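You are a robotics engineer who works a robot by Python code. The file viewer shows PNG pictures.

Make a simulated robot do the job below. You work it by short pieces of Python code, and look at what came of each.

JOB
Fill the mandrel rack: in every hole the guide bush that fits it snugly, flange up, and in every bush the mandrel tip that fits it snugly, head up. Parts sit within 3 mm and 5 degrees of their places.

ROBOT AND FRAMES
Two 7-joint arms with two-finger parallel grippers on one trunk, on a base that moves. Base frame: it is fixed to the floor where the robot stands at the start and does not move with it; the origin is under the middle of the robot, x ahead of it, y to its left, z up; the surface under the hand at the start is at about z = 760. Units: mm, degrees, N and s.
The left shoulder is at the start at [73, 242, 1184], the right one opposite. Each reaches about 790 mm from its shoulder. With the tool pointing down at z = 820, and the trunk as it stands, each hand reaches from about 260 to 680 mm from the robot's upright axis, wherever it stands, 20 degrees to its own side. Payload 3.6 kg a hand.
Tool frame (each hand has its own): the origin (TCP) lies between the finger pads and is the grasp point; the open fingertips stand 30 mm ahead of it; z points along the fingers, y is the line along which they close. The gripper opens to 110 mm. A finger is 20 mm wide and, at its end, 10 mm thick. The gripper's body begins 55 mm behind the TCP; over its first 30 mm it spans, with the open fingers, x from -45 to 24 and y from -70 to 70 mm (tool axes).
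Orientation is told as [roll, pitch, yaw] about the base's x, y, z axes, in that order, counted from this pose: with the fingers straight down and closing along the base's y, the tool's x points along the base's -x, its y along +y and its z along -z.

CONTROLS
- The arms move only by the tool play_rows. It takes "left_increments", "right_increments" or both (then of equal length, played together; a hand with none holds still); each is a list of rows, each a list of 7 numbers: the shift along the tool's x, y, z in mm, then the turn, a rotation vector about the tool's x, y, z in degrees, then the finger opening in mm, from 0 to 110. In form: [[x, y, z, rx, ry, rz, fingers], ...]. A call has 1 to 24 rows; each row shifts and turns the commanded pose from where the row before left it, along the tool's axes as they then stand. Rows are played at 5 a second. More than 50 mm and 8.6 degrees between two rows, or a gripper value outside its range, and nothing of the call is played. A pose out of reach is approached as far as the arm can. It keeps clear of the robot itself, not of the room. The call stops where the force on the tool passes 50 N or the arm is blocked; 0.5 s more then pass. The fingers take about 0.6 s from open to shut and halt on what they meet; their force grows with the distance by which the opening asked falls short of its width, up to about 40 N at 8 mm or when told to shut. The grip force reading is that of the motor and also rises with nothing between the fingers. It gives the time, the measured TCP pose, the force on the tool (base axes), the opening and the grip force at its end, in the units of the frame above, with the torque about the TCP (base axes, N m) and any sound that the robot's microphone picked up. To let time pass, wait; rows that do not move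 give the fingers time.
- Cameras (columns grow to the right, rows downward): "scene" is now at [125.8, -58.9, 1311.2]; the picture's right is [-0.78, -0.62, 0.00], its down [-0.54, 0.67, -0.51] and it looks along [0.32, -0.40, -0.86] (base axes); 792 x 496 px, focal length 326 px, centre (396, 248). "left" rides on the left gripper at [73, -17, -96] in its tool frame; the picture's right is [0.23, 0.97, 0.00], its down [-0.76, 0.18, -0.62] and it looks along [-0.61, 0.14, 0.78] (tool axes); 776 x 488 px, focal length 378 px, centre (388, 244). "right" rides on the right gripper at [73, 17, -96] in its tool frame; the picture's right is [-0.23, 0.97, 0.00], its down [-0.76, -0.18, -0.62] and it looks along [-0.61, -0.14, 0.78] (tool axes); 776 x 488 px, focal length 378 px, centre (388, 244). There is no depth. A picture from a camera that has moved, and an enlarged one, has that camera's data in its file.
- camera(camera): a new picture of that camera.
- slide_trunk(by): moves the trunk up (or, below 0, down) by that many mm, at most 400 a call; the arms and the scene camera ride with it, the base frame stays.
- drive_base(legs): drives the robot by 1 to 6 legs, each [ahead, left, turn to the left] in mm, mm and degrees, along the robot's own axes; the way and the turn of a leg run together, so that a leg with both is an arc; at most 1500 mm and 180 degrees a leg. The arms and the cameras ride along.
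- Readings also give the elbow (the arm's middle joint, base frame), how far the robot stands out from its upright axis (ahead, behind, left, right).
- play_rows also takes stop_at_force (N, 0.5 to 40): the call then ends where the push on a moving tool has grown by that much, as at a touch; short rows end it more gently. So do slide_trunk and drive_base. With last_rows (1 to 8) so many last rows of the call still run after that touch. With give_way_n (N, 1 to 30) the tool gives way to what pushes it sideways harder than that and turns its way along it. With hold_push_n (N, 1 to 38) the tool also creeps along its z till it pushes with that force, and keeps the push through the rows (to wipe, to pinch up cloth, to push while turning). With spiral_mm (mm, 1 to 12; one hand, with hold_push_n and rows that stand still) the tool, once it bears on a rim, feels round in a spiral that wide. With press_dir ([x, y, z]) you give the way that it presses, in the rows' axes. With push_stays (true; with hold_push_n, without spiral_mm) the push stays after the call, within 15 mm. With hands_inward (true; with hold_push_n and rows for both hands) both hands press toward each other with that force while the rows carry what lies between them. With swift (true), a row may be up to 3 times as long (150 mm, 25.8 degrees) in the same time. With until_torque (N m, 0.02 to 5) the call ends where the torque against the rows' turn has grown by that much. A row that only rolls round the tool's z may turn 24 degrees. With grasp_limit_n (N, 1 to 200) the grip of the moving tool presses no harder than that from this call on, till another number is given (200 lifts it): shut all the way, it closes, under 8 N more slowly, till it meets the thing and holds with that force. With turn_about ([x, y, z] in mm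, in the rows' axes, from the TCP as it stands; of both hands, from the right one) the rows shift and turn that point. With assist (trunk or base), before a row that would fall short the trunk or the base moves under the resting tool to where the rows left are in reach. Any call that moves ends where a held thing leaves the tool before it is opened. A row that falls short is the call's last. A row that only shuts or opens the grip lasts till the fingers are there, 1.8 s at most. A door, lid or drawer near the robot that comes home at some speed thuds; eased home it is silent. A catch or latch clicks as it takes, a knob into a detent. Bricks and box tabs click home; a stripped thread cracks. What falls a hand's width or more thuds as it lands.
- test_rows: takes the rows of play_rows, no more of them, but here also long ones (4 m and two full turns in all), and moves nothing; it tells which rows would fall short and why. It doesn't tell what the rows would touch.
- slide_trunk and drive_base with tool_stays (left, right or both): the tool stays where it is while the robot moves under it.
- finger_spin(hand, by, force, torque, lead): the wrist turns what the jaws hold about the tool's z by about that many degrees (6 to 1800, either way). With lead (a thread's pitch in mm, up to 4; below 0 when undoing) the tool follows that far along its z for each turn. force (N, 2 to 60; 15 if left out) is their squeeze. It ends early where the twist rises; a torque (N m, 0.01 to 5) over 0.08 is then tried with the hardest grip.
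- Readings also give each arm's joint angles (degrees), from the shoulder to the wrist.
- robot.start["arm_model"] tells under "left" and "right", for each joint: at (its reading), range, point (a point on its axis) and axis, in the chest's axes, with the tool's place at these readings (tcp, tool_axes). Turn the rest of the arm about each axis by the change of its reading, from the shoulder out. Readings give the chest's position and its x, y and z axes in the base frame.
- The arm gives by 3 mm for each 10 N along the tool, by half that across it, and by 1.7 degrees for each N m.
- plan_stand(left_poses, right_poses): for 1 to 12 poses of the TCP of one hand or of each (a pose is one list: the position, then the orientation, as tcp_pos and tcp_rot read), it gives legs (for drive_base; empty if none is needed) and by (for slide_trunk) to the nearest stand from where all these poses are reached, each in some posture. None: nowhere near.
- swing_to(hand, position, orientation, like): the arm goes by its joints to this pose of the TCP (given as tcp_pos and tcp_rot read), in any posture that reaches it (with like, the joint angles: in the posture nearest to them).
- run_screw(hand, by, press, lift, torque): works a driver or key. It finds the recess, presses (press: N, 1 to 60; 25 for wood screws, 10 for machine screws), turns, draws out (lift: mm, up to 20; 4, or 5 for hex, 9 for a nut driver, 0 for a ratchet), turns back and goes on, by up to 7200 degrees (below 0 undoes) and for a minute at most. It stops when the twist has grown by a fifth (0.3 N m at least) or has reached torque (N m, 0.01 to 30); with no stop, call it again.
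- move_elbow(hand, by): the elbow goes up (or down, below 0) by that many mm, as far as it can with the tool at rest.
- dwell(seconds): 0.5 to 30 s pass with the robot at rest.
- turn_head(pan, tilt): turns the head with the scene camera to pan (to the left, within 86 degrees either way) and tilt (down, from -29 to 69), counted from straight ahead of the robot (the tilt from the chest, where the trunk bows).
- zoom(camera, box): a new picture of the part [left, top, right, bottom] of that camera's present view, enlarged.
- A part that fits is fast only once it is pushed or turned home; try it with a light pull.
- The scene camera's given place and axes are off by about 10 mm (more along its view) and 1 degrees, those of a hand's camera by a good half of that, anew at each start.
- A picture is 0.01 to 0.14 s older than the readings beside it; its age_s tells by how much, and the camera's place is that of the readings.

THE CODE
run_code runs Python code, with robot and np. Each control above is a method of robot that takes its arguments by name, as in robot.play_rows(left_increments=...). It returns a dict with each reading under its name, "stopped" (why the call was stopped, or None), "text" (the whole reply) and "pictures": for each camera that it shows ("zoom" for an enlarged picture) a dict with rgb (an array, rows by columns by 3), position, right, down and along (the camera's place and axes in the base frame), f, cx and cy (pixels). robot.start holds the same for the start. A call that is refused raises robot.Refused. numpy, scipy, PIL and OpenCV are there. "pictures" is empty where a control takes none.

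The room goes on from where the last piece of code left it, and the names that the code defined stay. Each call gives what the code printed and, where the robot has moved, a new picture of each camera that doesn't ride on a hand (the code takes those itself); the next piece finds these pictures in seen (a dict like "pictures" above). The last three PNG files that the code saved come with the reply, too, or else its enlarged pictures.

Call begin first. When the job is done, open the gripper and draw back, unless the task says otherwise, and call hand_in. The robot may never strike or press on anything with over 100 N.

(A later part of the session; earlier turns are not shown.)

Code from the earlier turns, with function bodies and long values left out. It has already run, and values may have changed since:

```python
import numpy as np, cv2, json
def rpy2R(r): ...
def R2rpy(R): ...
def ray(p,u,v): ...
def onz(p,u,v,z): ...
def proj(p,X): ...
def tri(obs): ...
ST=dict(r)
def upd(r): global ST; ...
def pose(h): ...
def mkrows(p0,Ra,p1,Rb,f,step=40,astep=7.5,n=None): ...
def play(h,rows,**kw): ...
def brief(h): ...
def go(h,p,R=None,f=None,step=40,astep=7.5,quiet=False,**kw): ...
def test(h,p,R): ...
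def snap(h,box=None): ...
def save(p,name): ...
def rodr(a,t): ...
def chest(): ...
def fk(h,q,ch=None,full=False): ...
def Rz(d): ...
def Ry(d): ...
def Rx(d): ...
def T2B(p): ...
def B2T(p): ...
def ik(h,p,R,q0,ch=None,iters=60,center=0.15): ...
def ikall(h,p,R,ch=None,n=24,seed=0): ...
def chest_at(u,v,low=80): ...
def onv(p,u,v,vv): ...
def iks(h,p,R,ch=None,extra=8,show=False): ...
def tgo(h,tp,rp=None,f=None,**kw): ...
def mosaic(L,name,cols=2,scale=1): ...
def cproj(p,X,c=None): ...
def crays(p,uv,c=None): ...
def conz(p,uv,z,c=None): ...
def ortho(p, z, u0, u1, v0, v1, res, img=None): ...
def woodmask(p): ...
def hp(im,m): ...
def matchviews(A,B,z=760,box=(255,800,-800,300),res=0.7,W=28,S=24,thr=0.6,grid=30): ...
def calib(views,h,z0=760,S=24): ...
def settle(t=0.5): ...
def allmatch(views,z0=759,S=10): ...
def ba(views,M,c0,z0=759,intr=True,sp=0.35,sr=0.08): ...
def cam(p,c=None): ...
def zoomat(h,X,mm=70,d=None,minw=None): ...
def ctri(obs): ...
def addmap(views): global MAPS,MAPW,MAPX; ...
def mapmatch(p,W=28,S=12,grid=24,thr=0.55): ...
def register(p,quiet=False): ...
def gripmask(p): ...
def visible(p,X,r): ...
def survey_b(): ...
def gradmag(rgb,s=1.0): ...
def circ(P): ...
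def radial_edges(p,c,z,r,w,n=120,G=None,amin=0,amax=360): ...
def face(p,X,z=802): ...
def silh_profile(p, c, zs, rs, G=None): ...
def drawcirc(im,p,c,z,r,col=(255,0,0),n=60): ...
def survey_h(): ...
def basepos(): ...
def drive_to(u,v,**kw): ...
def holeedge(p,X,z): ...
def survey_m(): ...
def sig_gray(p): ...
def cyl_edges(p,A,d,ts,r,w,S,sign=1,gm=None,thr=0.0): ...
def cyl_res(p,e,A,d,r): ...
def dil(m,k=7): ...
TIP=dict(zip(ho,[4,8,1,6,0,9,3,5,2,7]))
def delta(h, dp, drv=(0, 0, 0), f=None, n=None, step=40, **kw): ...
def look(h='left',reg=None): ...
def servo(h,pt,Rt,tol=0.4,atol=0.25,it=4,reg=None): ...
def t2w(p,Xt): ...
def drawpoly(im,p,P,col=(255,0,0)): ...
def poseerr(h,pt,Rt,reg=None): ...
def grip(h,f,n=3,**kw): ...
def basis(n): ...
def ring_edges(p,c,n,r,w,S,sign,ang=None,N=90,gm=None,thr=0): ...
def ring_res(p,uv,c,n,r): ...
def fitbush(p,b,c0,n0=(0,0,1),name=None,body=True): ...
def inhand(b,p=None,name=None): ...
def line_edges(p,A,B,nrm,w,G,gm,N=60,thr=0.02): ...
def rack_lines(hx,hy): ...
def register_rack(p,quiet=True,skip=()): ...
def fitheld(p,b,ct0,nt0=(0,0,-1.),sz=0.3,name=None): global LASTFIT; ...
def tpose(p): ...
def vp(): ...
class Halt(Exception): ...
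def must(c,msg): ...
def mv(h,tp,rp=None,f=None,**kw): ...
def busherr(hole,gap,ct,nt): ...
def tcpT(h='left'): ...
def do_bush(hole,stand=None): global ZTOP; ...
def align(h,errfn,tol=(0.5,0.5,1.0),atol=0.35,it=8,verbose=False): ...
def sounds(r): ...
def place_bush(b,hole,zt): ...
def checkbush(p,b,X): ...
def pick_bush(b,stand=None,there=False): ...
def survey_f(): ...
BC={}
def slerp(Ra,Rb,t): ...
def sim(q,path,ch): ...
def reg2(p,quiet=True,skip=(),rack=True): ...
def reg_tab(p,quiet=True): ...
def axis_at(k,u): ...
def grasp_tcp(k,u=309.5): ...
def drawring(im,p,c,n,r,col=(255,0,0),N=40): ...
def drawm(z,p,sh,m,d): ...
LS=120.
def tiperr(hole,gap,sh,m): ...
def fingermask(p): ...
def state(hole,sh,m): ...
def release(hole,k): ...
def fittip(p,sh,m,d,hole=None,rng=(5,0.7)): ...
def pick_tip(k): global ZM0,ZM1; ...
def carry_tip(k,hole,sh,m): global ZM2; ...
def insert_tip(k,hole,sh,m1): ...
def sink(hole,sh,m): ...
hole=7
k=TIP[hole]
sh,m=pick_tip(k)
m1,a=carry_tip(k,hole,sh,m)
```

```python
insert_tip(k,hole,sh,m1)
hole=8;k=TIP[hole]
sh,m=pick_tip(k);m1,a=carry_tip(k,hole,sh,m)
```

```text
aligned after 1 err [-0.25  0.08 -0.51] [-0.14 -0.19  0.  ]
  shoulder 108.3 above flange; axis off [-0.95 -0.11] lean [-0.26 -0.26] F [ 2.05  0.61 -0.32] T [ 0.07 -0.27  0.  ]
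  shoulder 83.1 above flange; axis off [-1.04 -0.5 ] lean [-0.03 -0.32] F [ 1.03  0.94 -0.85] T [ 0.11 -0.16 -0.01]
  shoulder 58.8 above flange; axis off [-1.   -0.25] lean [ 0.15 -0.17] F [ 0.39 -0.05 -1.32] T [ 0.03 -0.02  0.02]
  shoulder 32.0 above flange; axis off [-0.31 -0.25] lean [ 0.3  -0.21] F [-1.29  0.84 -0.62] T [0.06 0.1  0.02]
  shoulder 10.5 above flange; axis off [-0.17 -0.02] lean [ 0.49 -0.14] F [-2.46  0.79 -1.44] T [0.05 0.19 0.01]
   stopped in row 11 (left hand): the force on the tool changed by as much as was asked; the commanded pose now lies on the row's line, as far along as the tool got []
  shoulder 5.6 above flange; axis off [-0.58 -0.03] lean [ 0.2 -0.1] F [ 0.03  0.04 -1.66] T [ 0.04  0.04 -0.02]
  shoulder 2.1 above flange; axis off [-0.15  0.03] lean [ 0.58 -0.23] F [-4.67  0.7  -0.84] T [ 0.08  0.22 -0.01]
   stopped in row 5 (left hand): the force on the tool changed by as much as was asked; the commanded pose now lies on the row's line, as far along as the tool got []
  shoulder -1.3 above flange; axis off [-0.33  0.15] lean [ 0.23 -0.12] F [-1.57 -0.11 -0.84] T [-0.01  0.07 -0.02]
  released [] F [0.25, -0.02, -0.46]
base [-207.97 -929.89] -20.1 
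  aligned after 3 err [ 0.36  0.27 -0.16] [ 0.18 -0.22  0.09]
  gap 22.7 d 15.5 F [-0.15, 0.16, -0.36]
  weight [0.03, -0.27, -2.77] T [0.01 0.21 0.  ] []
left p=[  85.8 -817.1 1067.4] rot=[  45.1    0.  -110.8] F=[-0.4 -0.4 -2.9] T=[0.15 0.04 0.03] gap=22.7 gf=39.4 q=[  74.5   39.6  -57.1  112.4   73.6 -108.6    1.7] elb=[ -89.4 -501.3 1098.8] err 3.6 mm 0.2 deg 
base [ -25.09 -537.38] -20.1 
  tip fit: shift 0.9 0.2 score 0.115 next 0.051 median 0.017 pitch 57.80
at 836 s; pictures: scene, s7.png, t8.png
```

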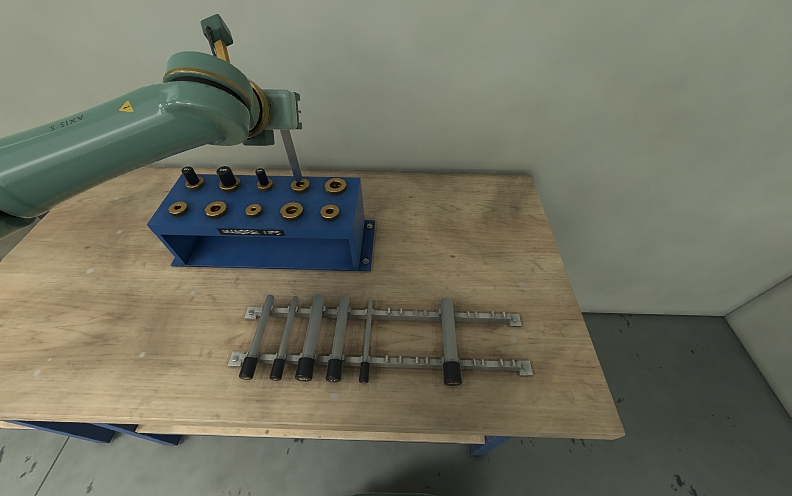

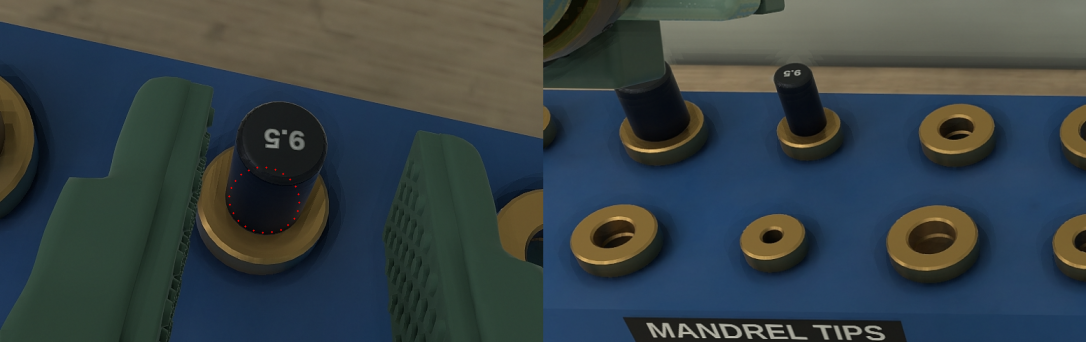

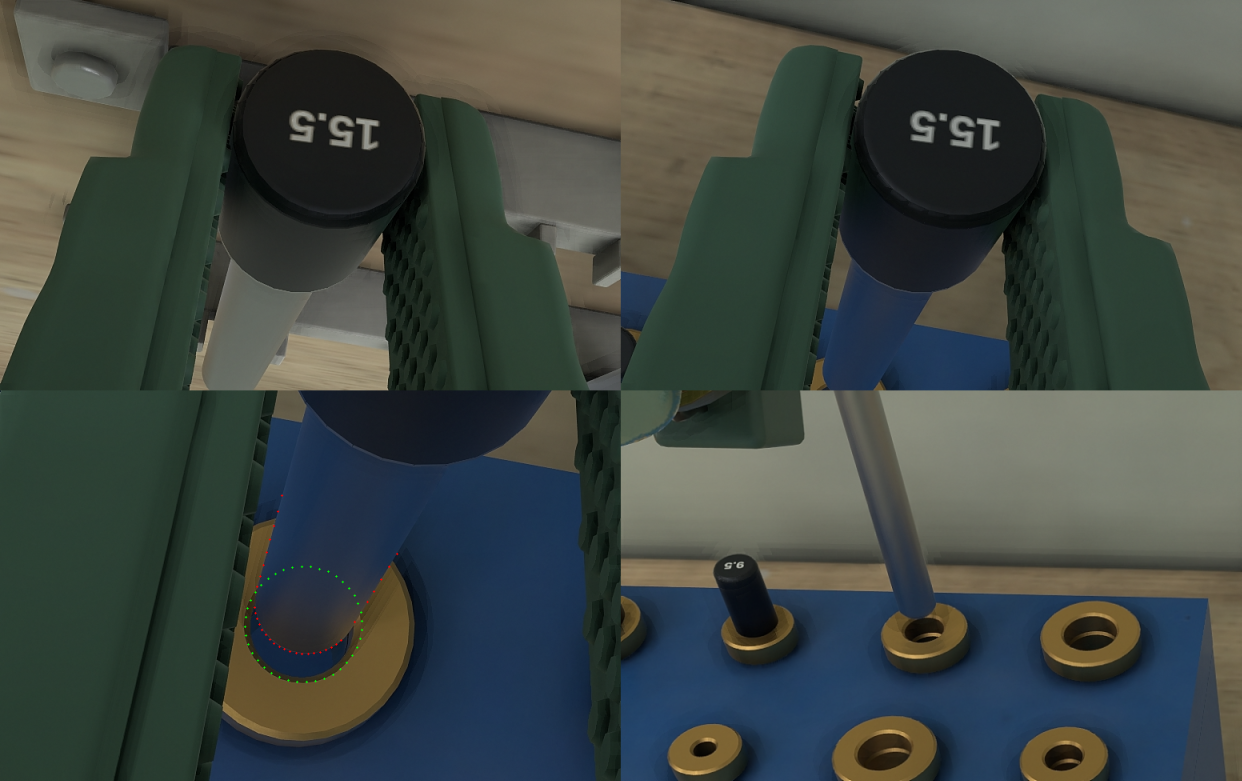

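```python
insert_tip(k,hole,sh,m1)
print(brief('left'))
r=upd(robot.move_elbow(hand='left',by=60));print(brief('left'))
hole=9;k=TIP[hole]
sh,m=pick_tip(k)
```

```text
aligned after 1 err [ 0.29 -0.02 -0.41] [0.24 0.05 0.  ]
  shoulder 107.7 above flange; axis off [-0.25 -0.3 ] lean [-0.04  0.22] F [ 0.1   0.06 -2.91] T [-0.02  0.07 -0.01]
  shoulder 82.7 above flange; axis off [-0.91  0.03] lean [0.05 0.07] F [ 0.84 -0.15 -2.81] T [ 0.04 -0.16  0.  ]
  shoulder 57.1 above flange; axis off [0.19 0.18] lean [0.32 0.1 ] F [-1.64 -0.15 -2.2 ] T [ 0.02  0.15 -0.01]
  shoulder 32.6 above flange; axis off [-0.34 -0.36] lean [0.1  0.05] F [ 0.    0.77 -3.05] T [ 0.05  0.06 -0.03]
  shoulder 8.1 above flange; axis off [-0.08  0.35] lean [0.19 0.13] F [-1.86 -0.83 -2.54] T [-0.03  0.1  -0.03]
  shoulder -0.9 above flange; axis off [-0.19  0.49] lean [0.16 0.11] F [-1.9  -0.09 -2.13] T [-0.03  0.13  0.  ]
  released [] F [-0.25, -0.18, -0.02]
left p=[ 410.6 -524.6 1039.5] rot=[  0.1  57.6 159.3] F=[-0.1  0.1 -0.1] T=[-0.02 -0.01  0.01] gap=35.8 gf=0.1 q=[ 75.7  44.6 -71.  114.8  50.  -89.3 -84.8] elb=[ 214.  -185.5 1102.9]
left p=[ 410.3 -524.7 1040. ] rot=[  0.1  57.6 159.3] F=[-0.8  0.1  0.3] T=[ 0.    0.02 -0.05] gap=35.8 gf=0.0 q=[ 93.9  46.4 -93.3 114.9  50.9 -81.9 -74.5] elb=[ 224.4 -181.9 1171.4]
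base [-221.58 -823.29] -21.0 
left p=[  53.8 -698.   848.6] rot=[  0.1 -31.8 -20.9] F=[ 0.4  0.  -0.6] T=[-0.02 -0.01  0.01] gap=38.7 gf=0.0 q=[ 60.2  43.6 -76.1 109.5  56.3 -87.1  94.2] elb=[ -90.6 -379.9 1041.7] err 3.0 mm 0.3 deg 
  aligned after 0 err [-0.54 -0.32  0.26] [ 0.05  0.23 -0.12]
  gap 28.9 d 21.5 F [-0.76, 0.29, 1.06]
  weight [-0.37, 0.08, -4.85] T [-0.    0.29 -0.01] []
at 880 s; pictures: scene, s8.png, z.png
```

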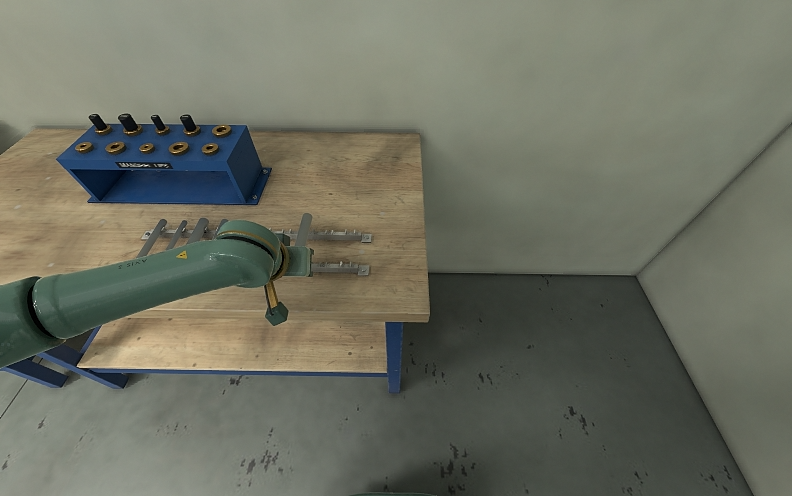

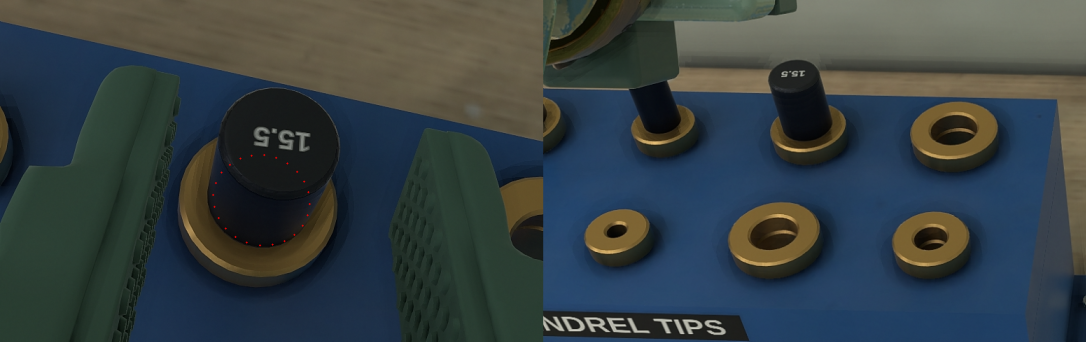

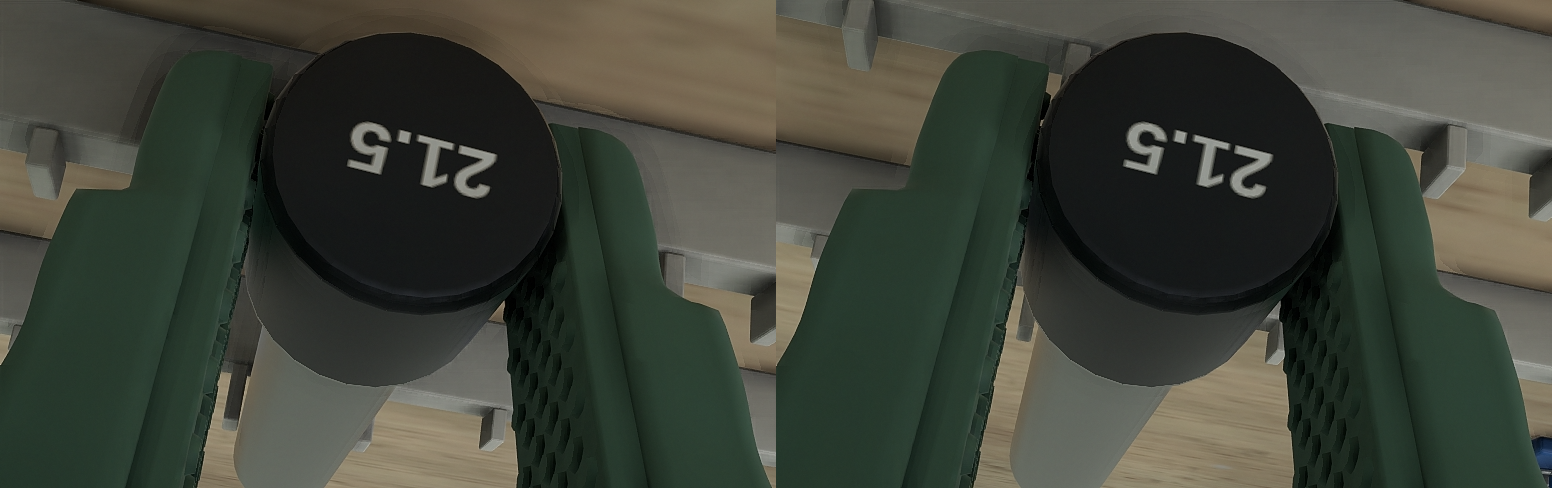

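```python
m1,a=carry_tip(k,hole,sh,m)
must(abs(a-1)<1.5,'unusual fit')
insert_tip(k,hole,sh,m1)
```

```text
left p=[ 110.1 -706.5 1071.1] rot=[  45.4   -0.3 -111.1] F=[ 0.3 -0.5 -3.7] T=[ 0.28  0.08 -0.01] gap=28.9 gf=40.3 q=[ 84.1  46.5 -69.4 115.2  75.3 -99.9   4.7] elb=[ -59.8 -380.5 1140.6] err 4.1 mm 0.5 deg 
left p=[ 168.7 -735.5 1108.7] rot=[ -0.2  57.6 158.7] F=[ 0.1  0.1 -4.4] T=[0.01 0.06 0.04] gap=28.9 gf=39.7 q=[ 94.8  43.6 -81.  105.6  61.4 -83.6 -88.3] elb=[ -47.5 -398.4 1177. ] err 4.2 mm 0.4 deg 
base [ -13.88 -615.13] -21.1 
  tip fit: shift 0.8 -0.6 score 0.115 next 0.044 median 0.014 pitch 57.39
  aligned after 6 err [-0.57 -0.38  0.26] [0. 0. 0.]
  shoulder 109.0 above flange; axis off [0.27 0.47] lean [-0.01  0.17] F [-0.53 -0.15 -4.64] T [0.   0.13 0.02]
  shoulder 83.5 above flange; axis off [ 0.37 -0.07] lean [-0.02  0.11] F [-0.24 -0.03 -4.8 ] T [ 0.03  0.07 -0.03]
  shoulder 59.9 above flange; axis off [0.09 0.35] lean [0.11 0.12] F [-0.39  0.14 -4.43] T [-0.04  0.09  0.03]
  shoulder 34.9 above flange; axis off [-0.16 -0.32] lean [0.1  0.12] F [ 0.06 -0.42 -4.62] T [-0.02  0.11  0.04]
  shoulder 9.6 above flange; axis off [-0.37 -0.76] lean [0.12 0.09] F [-0.28  0.34 -5.03] T [0.01 0.1  0.04]
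  shoulder 4.9 above flange; axis off [-0.2   0.19] lean [0.11 0.12] F [-0.36 -0.54 -4.8 ] T [-0.02  0.07  0.  ]
  shoulder -1.1 above flange; axis off [-0.23 -0.11] lean [0.1  0.11] F [ 0.2  -0.24 -4.51] T [-0.    0.09  0.  ]
  released [] F [-0.21, 0.25, -0.16]
at 929 s; pictures: scene, t9.png, s9.png
```

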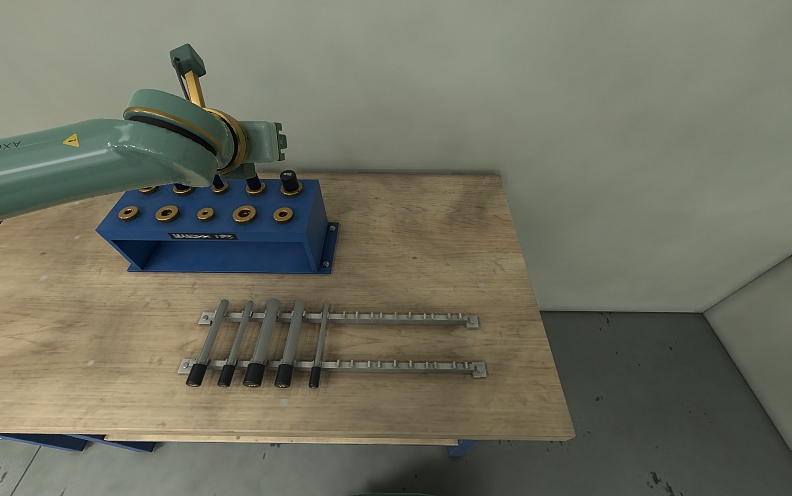

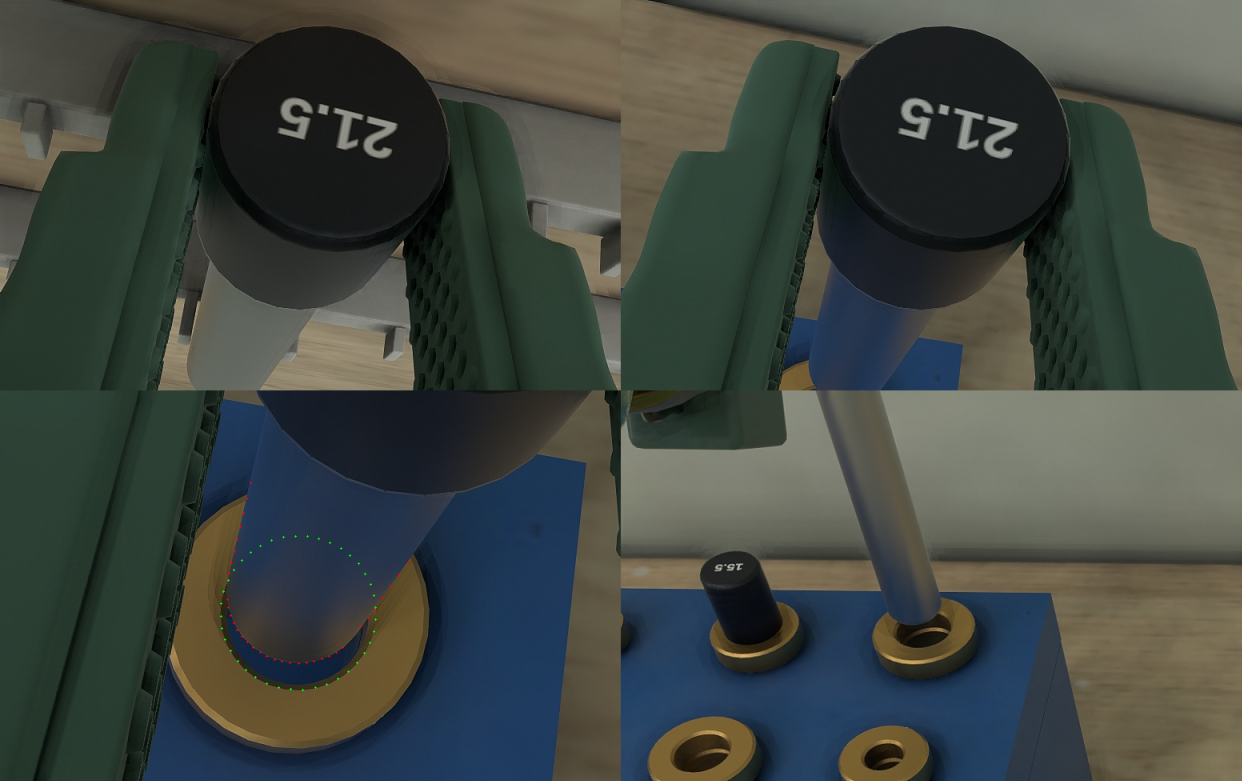

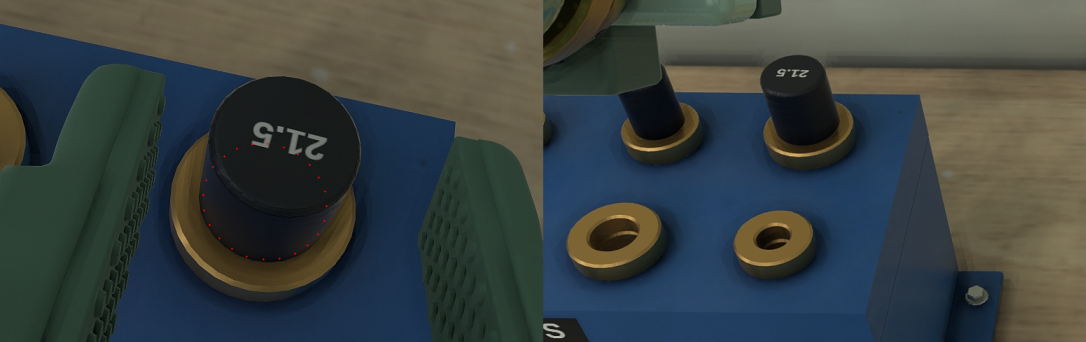

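```python
hole=2;k=TIP[hole]
sh,m=pick_tip(k);m1,a=carry_tip(k,hole,sh,m)
```

```text
base [-224.57 -685.73] -20.9 
  aligned after 0 err [0.63 0.01 0.38] [0.04 0.18 0.27]
  gap 14.9 d 8 F [-0.14, 2.4, 1.5]
  weight [0.02, -0.43, -1.07] T [ 0.02  0.02 -0.01] []
left p=[ 214.6 -604.6 1107.4] rot=[  0.4  58.2 159.4] F=[-1.8  0.9 -0.6] T=[ 0.   -0.01  0.03] gap=14.9 gf=39.3 q=[ 86.8  42.8 -70.9 106.6  59.6 -88.  -90.9] elb=[  -5.  -272.1 1146.3] err 3.5 mm 0.3 deg 
base [ -89.39 -473.38] -20.9 
  tip fit: shift 1.8 0.3 score 0.027 next 0.024 median 0.002 pitch 56.91
at 966 s; pictures: scene, t2.png
```

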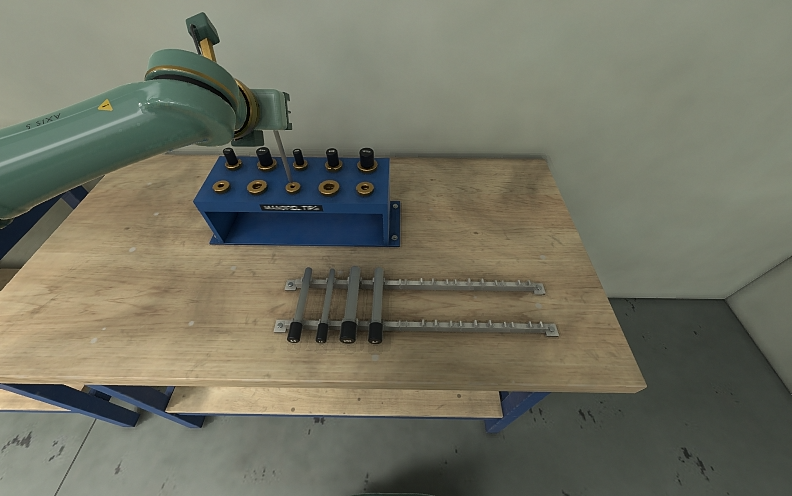

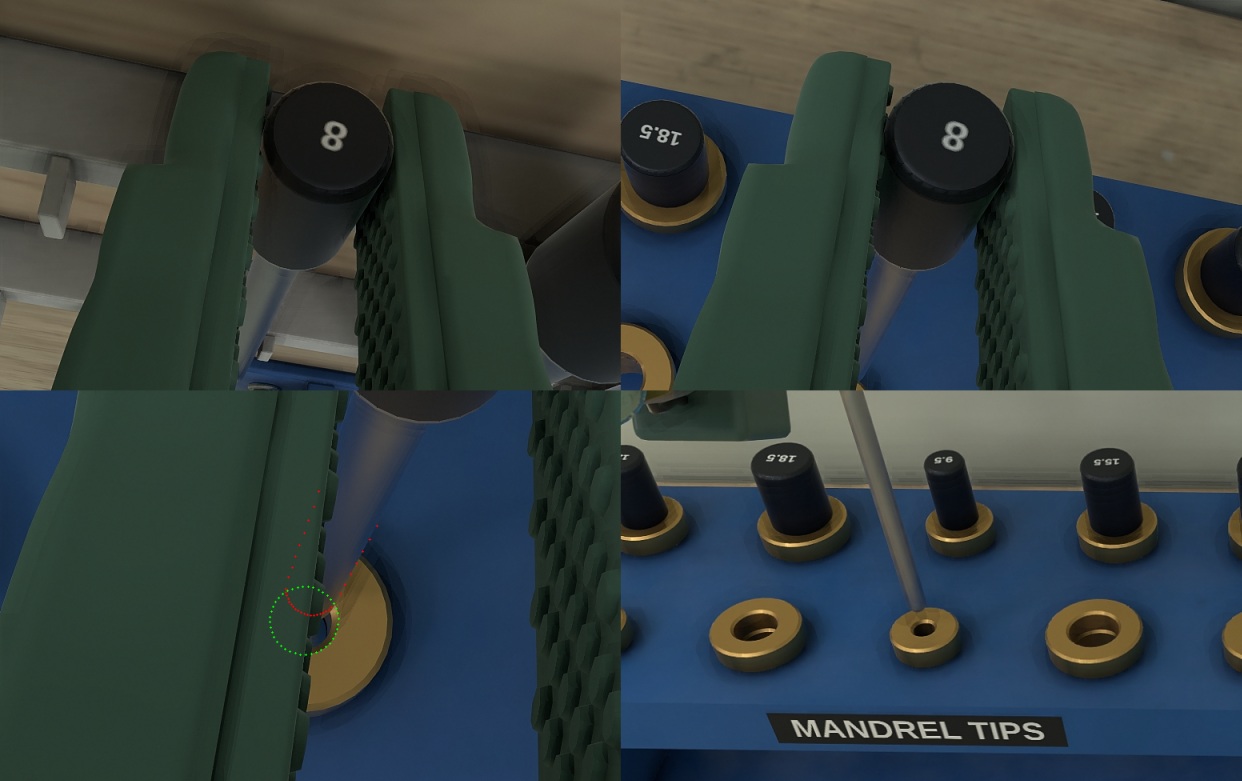

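```python
ex_=np.cross([0,1,0],m);m1=LS*m+1.0*ex_;m1/=np.linalg.norm(m1)
insert_tip(k,hole,sh,m1)
```

```text
aligned after 2 err [ 0.09 -0.14  0.42] [0. 0. 0.]
  shoulder 107.8 above flange; axis off [ 0.87 -0.45] lean [-0.07 -0.15] F [ 0.04 -0.1  -1.07] T [ 0.01 -0.03  0.  ]
  shoulder 84.1 above flange; axis off [ 0.47 -0.08] lean [-0.07 -0.16] F [-0.27 -0.13 -0.81] T [ 0.03  0.   -0.02]
  shoulder 59.7 above flange; axis off [0.85 0.19] lean [-0.02 -0.17] F [-0.39 -0.14 -0.86] T [ 0.03  0.04 -0.02]
  shoulder 34.4 above flange; axis off [-0.    0.08] lean [-0.08 -0.16] F [-0.14  0.01 -0.96] T [ 0.    0.02 -0.02]
  shoulder 9.5 above flange; axis off [ 0.24 -0.34] lean [ 0.02 -0.14] F [-0.47  0.37 -1.03] T [ 0.03  0.06 -0.01]
  shoulder 5.6 above flange; axis off [-0.38  0.29] lean [-0.09 -0.12] F [ 0.16 -0.5  -1.15] T [-0.02 -0.01 -0.02]
  shoulder -0.3 above flange; axis off [-0.66  0.36] lean [ 0.14 -0.05] F [ 0.49 -0.37  1.56] T [-0.   -0.08  0.03]
  released [] F [0.03, -0.13, -0.04]
at 992 s; pictures: scene, s2.png
```

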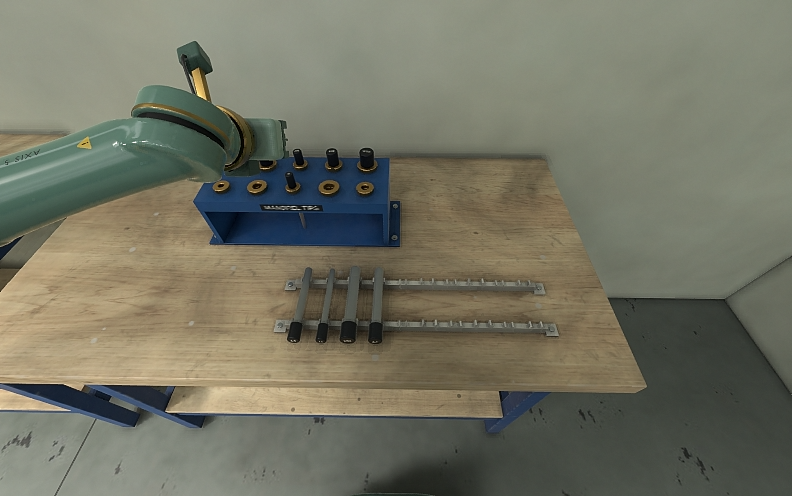

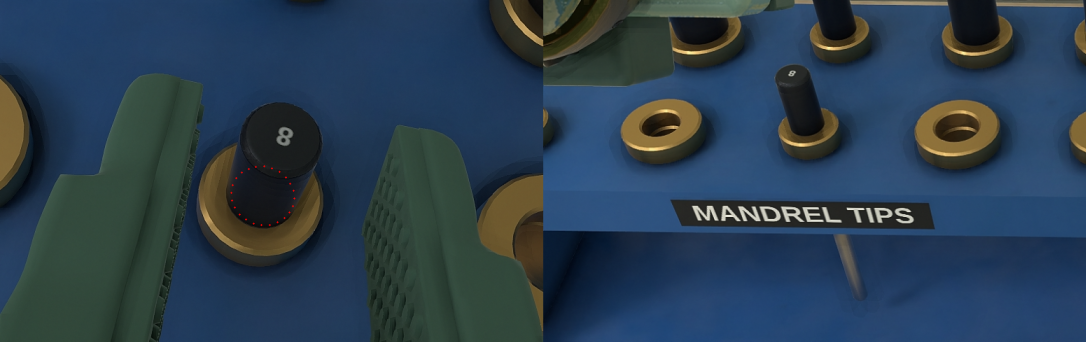

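```python
r=upd(robot.move_elbow(hand='left',by=50))
hole=1;k=TIP[hole]
sh,m=pick_tip(k);m1,a=carry_tip(k,hole,sh,m)
must(abs(a-1)<1.0,'unusual fit')
insert_tip(k,hole,sh,m1)
```

```text
base [-220.71 -640.54] -20.8 
left p=[ 165.5 -536.2 1032.5] rot=[  45.     0.1 -110.9] F=[-0.6  0.6 -0.5] T=[-0.01 -0.02 -0.02] gap=33.7 gf=0.0 q=[ 81.   47.1 -73.  116.5  69.3 -96.5   6.5] elb=[  -0.6 -202.6 1127.6] err 3.7 mm 0.1 deg 
left p=[ 125.5 -519.   950.1] rot=[ -0.1 -32.  -21.1] F=[-0.3  0.2  0.1] T=[0.   0.02 0.02] gap=33.7 gf=0.1 q=[  67.1   46.2  -67.1  117.2   73.9 -102.1   95.6] elb=[ -16.  -198.  1073.9] err 3.5 mm 0.2 deg 
  aligned after 4 err [-0.01  0.1  -0.17] [ 0.07 -0.09  0.16]
  gap 24.1 d 17 F [-0.23, 0.12, 0.42]
  weight [0.23, 0.16, -3.26] T [-0.02  0.22 -0.01] []
base [ -89.96 -409.11] -20.8 
  tip fit: shift 0.9 -0.6 score 0.113 next 0.050 median 0.014 pitch 57.70
  aligned after 1 err [ 0.22  0.34 -0.12] [0. 0. 0.]
  shoulder 108.4 above flange; axis off [-0.27 -0.63] lean [0.02 0.02] F [-0.22  0.51 -3.36] T [0.07 0.01 0.04]
  shoulder 83.2 above flange; axis off [ 0.58 -0.38] lean [0.26 0.14] F [-2.07  1.05 -3.08] T [0.13 0.23 0.03]
  shoulder 58.6 above flange; axis off [-0.31 -0.38] lean [-0.13  0.33] F [ 0.28  0.3  -3.04] T [0.05 0.03 0.04]
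  shoulder 33.6 above flange; axis off [ 0.18 -0.44] lean [0.05 0.18] F [-1.58  1.58 -3.32] T [0.13 0.16 0.05]
  shoulder 9.6 above flange; axis off [ 0.02 -0.38] lean [-0.12  0.35] F [-0.4   0.35 -3.2 ] T [0.04 0.06 0.01]
  shoulder 2.6 above flange; axis off [1.35 0.2 ] lean [-0.02  0.14] F [ 0.11  1.62 -3.29] T [0.1  0.01 0.01]
  shoulder 0.8 above flange; axis off [-0.66 -0.5 ] lean [-0.12  0.35] F [ 0.12  0.36 -3.21] T [0.03 0.06 0.01]
  shoulder 0.1 above flange; axis off [-0.8  -0.43] lean [-0.26  0.36] F [ 0.2   0.4  -1.23] T [ 0.03 -0.01  0.03]
  shoulder 0.0 above flange; axis off [-0.7  -0.43] lean [-0.31  0.3 ] F [-0.56  0.33  1.64] T [ 0.05 -0.01 -0.02]
  released [] F [0.19, 0.17, -0.11]
at 1060 s; pictures: scene, t1.png, s1.png
```

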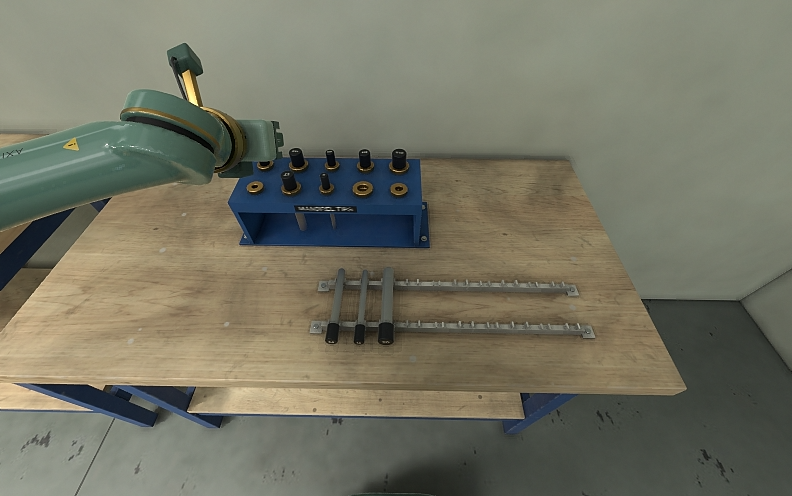

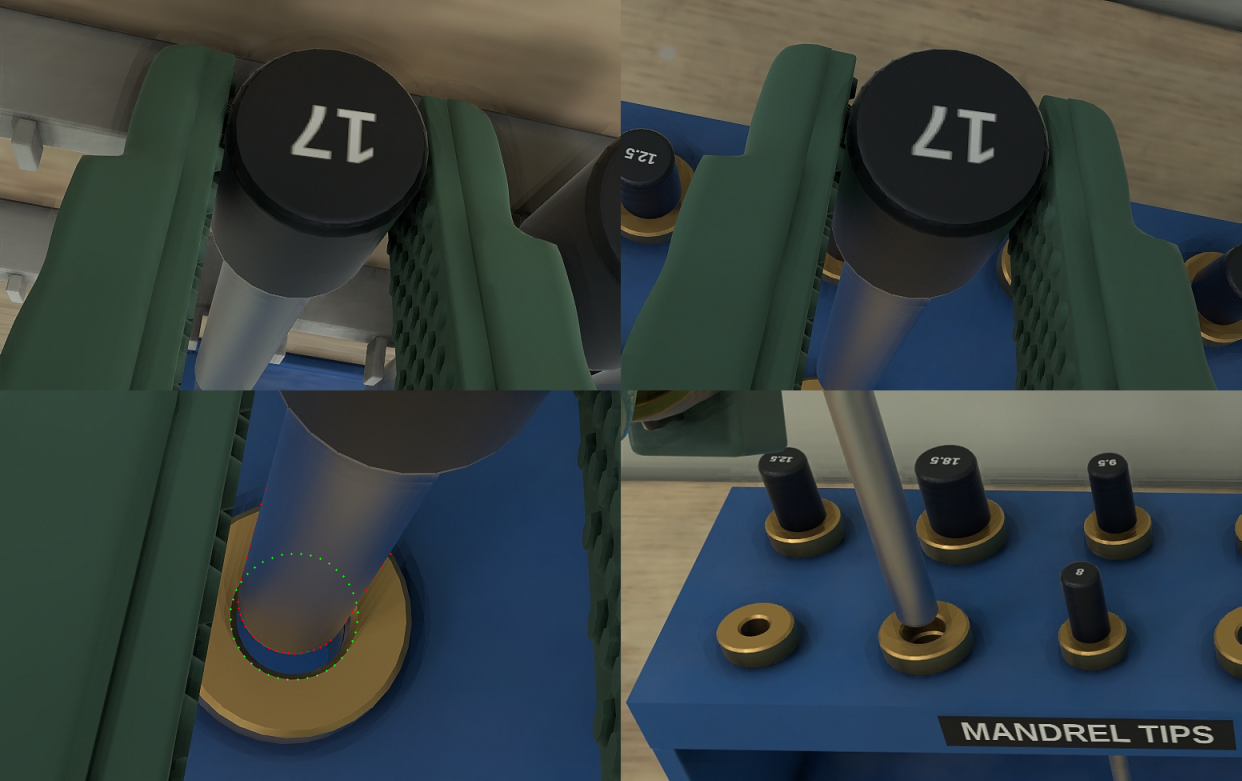

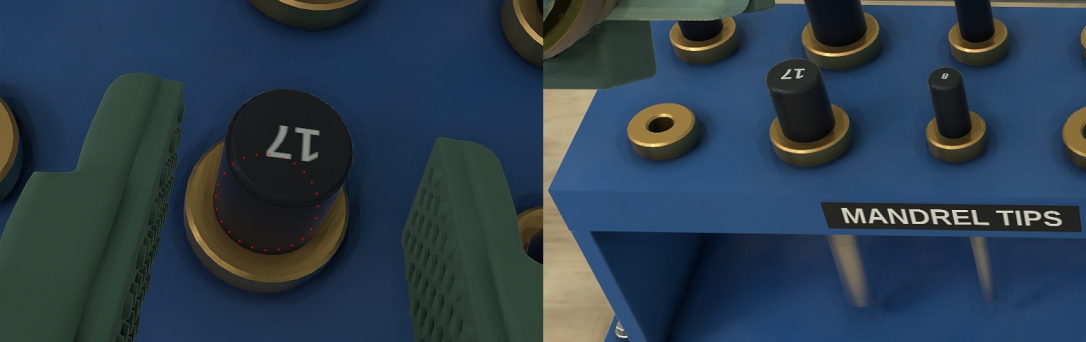

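```python
r=upd(robot.move_elbow(hand='left',by=40))
hole=3;k=TIP[hole]
sh,m=pick_tip(k);m1,a=carry_tip(k,hole,sh,m)
must(abs(a-1)<1.0,'unusual fit')
insert_tip(k,hole,sh,m1)
```

```text
base [-211.51 -595.87] -20.4 
left p=[ 138.6 -475.2  853.9] rot=[  0.  -32.4 -20.6] F=[0.1 0.3 1.2] T=[0.   0.   0.01] gap=37.3 gf=0.1 q=[ 59.1  44.6 -74.6 111.6  55.9 -88.3  94.6] elb=[  -9.4 -157.4 1040.5] err 4.0 mm 0.6 deg 
  aligned after 2 err [-0.24 -0.6  -0.26] [ 0.03 -0.12  0.18]
  gap 27.2 d 20 F [-0.46, -0.85, 0.07]
  weight [0.23, -0.05, -4.02] T [-0.01  0.25  0.01] []
left p=[ 205.4 -502.8 1070.6] rot=[  45.    -0.1 -111. ] F=[-0.5 -0.9 -4.6] T=[0.21 0.03 0.02] gap=27.2 gf=40.0 q=[  83.9   43.5  -68.6  112.    75.1 -100.8    3.7] elb=[  32.1 -177.7 1135.8] err 3.4 mm 0.1 deg 
base [ -89.81 -543.16] -20.6 
  tip fit: shift 1.0 -0.3 score 0.112 next 0.046 median 0.016 pitch 57.60
  aligned after 3 err [-0.02 -0.39  0.48] [0. 0. 0.]
  shoulder 108.8 above flange; axis off [0.48 0.04] lean [ 0.1  -0.03] F [-0.97 -0.21 -3.96] T [-0.1   0.14 -0.01]
  shoulder 84.1 above flange; axis off [-1.34 -0.55] lean [-0.23 -0.24] F [ 0.73  0.67 -3.99] T [ 0.02 -0.02 -0.03]
  shoulder 57.4 above flange; axis off [ 0.09 -0.11] lean [-0.01 -0.16] F [-0.48  0.42 -4.57] T [0.01 0.14 0.  ]
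  shoulder 33.6 above flange; axis off [-0.33 -0.22] lean [-0.11 -0.14] F [-0.05 -0.38 -4.41] T [-0.06  0.04  0.02]
  shoulder 10.1 above flange; axis off [-0.28 -0.14] lean [-0.   -0.16] F [-2.16 -0.18 -3.6 ] T [ 0.    0.16 -0.01]
  shoulder 3.6 above flange; axis off [-0.3  -0.08] lean [-0.02 -0.14] F [-2.45  0.18 -3.81] T [0.   0.14 0.02]
  shoulder 0.2 above flange; axis off [-0.4  -0.12] lean [-0.47 -0.11] F [0.68 0.57 0.99] T [-0.01 -0.07  0.06]
  shoulder 0.2 above flange; axis off [-0.41 -0.1 ] lean [-0.51 -0.08] F [-0.72  0.51  4.04] T [-0.08 -0.1  -0.04]
  released [] F [0.04, -0.02, -0.22]
at 1130 s; pictures: scene, t3.png, s3.png
```

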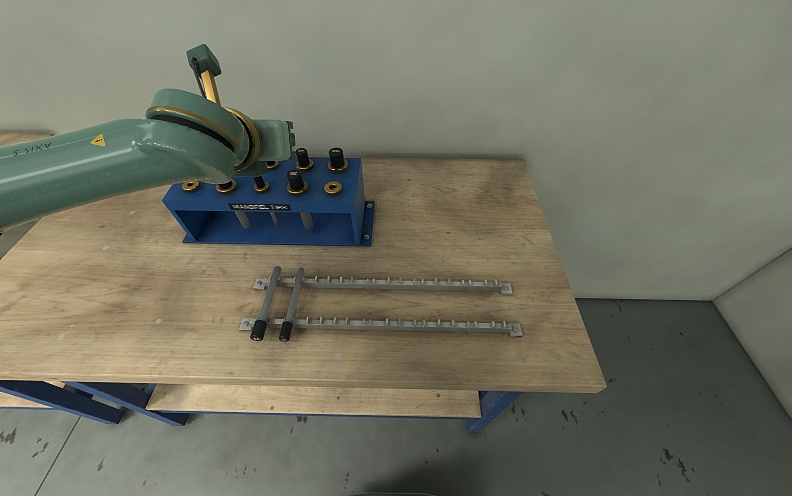

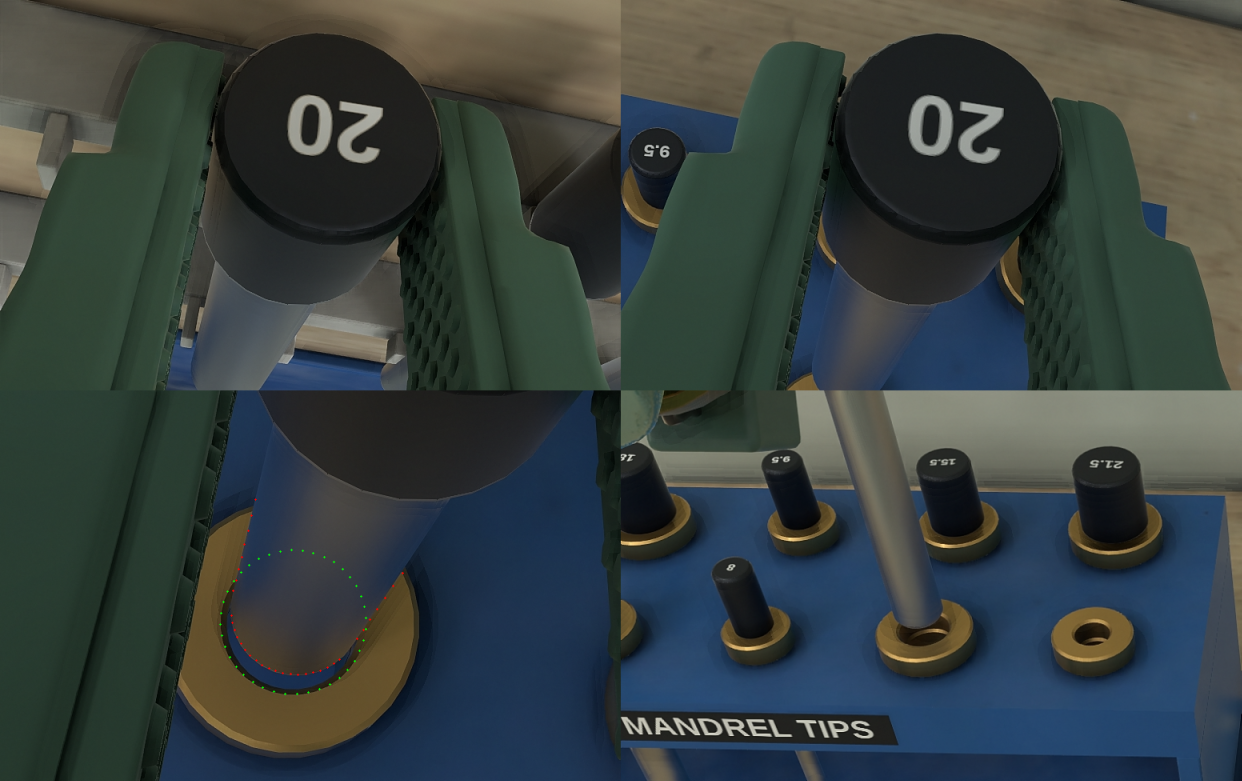

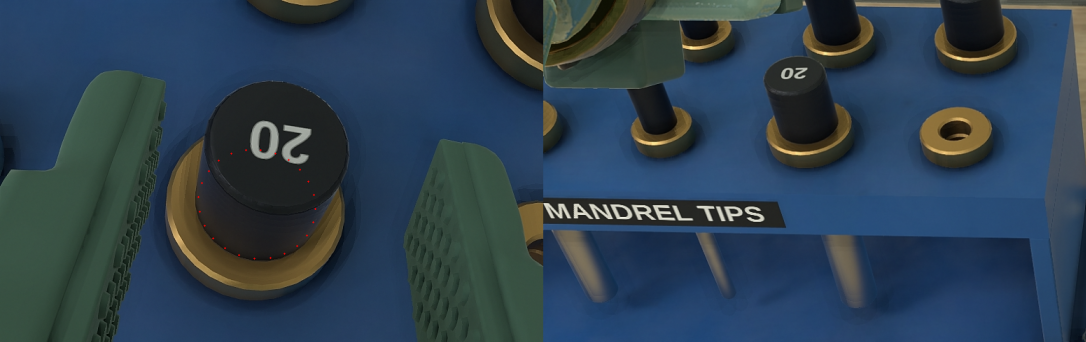

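```python
r=upd(robot.move_elbow(hand='left',by=40))
hole=0;k=TIP[hole]
sh,m=pick_tip(k);m1,a=carry_tip(k,hole,sh,m)
```

```text
base [-224.12 -543.2 ] -20.6 
left p=[ 152.6 -431.6  843.6] rot=[  0.5 -32.1 -21.1] F=[-0.9 -1.2 -0.1] T=[ 0.01 -0.03  0.  ] gap=28.2 gf=0.1 q=[ 59.9  43.8 -76.6 109.3  55.1 -86.2  93.8] elb=[   3.9 -116.  1045.6] err 3.4 mm 0.5 deg 
  aligned after 2 err [ 0.34  0.45 -0.3 ] [-0.29  0.04 -0.09]
  gap 17.8 d 11 F [1.37, 0.68, 0.7]
  weight [-0.19, 0.04, -1.38] T [-0.    0.06 -0.01] []
left p=[ 154.  -429.8 1013.1] rot=[ -0.3 -32.1 -20.7] F=[-0.4  0.6 -1.3] T=[0.03 0.08 0.02] gap=17.8 gf=39.9 q=[  78.9   47.3  -69.9  120.2   86.  -107.8  101.2] elb=[  30.1 -108.1 1121.6] err 4.4 mm 0.3 deg 
left p=[ 210.9 -448.9 1067.6] rot=[  45.3    0.2 -110.8] F=[-0.5 -0.2 -1.7] T=[0.08 0.02 0.01] gap=17.8 gf=39.7 q=[ 85.2  45.4 -71.6 114.1  74.5 -99.3   5.1] elb=[  40.9 -121.2 1141.6] err 3.0 mm 0.4 deg 
base [ -93.44 -333.65] -20.3 
  tip fit: shift 0.4 0.1 score 0.061 next 0.033 median 0.007 pitch 57.80
at 1169 s; pictures: scene, t0.png
```

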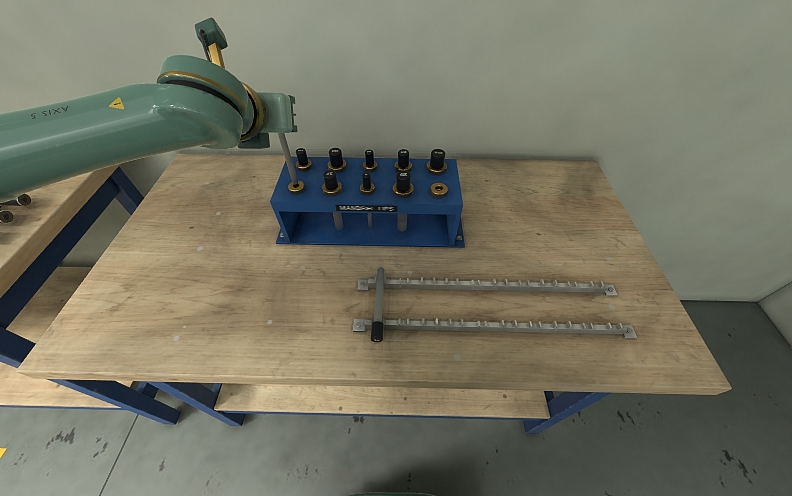

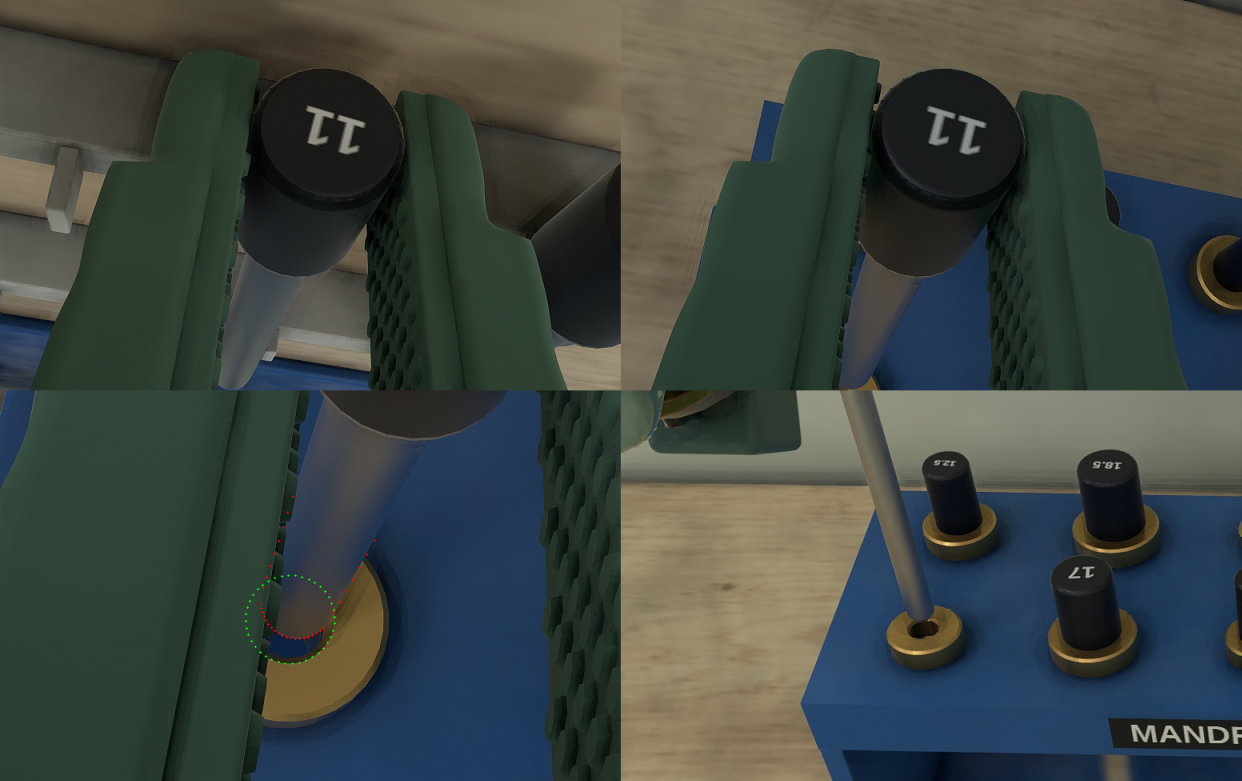

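```python
insert_tip(k,hole,sh,m1)
r=upd(robot.move_elbow(hand='left',by=40))
hole=4;k=TIP[hole]
sh,m=pick_tip(k);m1,a=carry_tip(k,hole,sh,m)
```

```text
aligned after 1 err [ 0.02 -0.31 -1.  ] [ 0.3  -0.19  0.  ]
  shoulder 109.8 above flange; axis off [-0.68  0.72] lean [0.05 0.41] F [ 0.57 -0.72 -1.44] T [-0.08 -0.1   0.02]
  shoulder 84.3 above flange; axis off [0.2  0.59] lean [0.31 0.4 ] F [-0.28 -0.4  -1.45] T [-0.07  0.07 -0.04]
  shoulder 59.9 above flange; axis off [-0.01  0.54] lean [0.26 0.36] F [-0.19 -0.64 -1.45] T [-0.06  0.03 -0.06]
  shoulder 34.3 above flange; axis off [0.26 0.41] lean [0.54 0.43] F [-3.   -0.67 -0.43] T [-0.02  0.2  -0.04]
  shoulder 9.9 above flange; axis off [-0.01  0.31] lean [0.29 0.33] F [-1.54 -0.78 -0.88] T [-0.02  0.06 -0.02]
  shoulder 4.6 above flange; axis off [0.14 0.22] lean [0.38 0.31] F [-2.82 -0.71 -0.76] T [-0.05  0.1  -0.03]
  shoulder 0.3 above flange; axis off [-0.04  0.28] lean [-0.03  0.34] F [-1.19 -1.97  2.69] T [-0.03 -0.04 -0.08]
  released [] F [0.16, -0.33, -0.09]
base [-219.96 -504.65] -20.1 
  aligned after 2 err [ 0.24  0.26 -0.02] [-0.08 -0.19  0.26]
  gap 21.4 d 14 F [-0.27, 0.94, -0.15]
  weight [0.05, -0.24, -2.68] T [0.02 0.17 0.02] []
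left p=[ 223.5 -413.2 1070.2] rot=[  45.2   -0.2 -110.8] F=[ 0.5  0.  -3. ] T=[0.15 0.05 0.01] gap=21.4 gf=40.0 q=[ 86.6  45.4 -73.3 114.1  74.9 -98.    5.5] elb=[  54.5  -81.2 1150. ] err 3.8 mm 0.3 deg 
base [ -89.83 -617.08] -20.1 
  tip fit: shift 0.8 0.2 score 0.103 next 0.055 median 0.016 pitch 57.84
at 1232 s; pictures: scene, s0.png, t4.png
```

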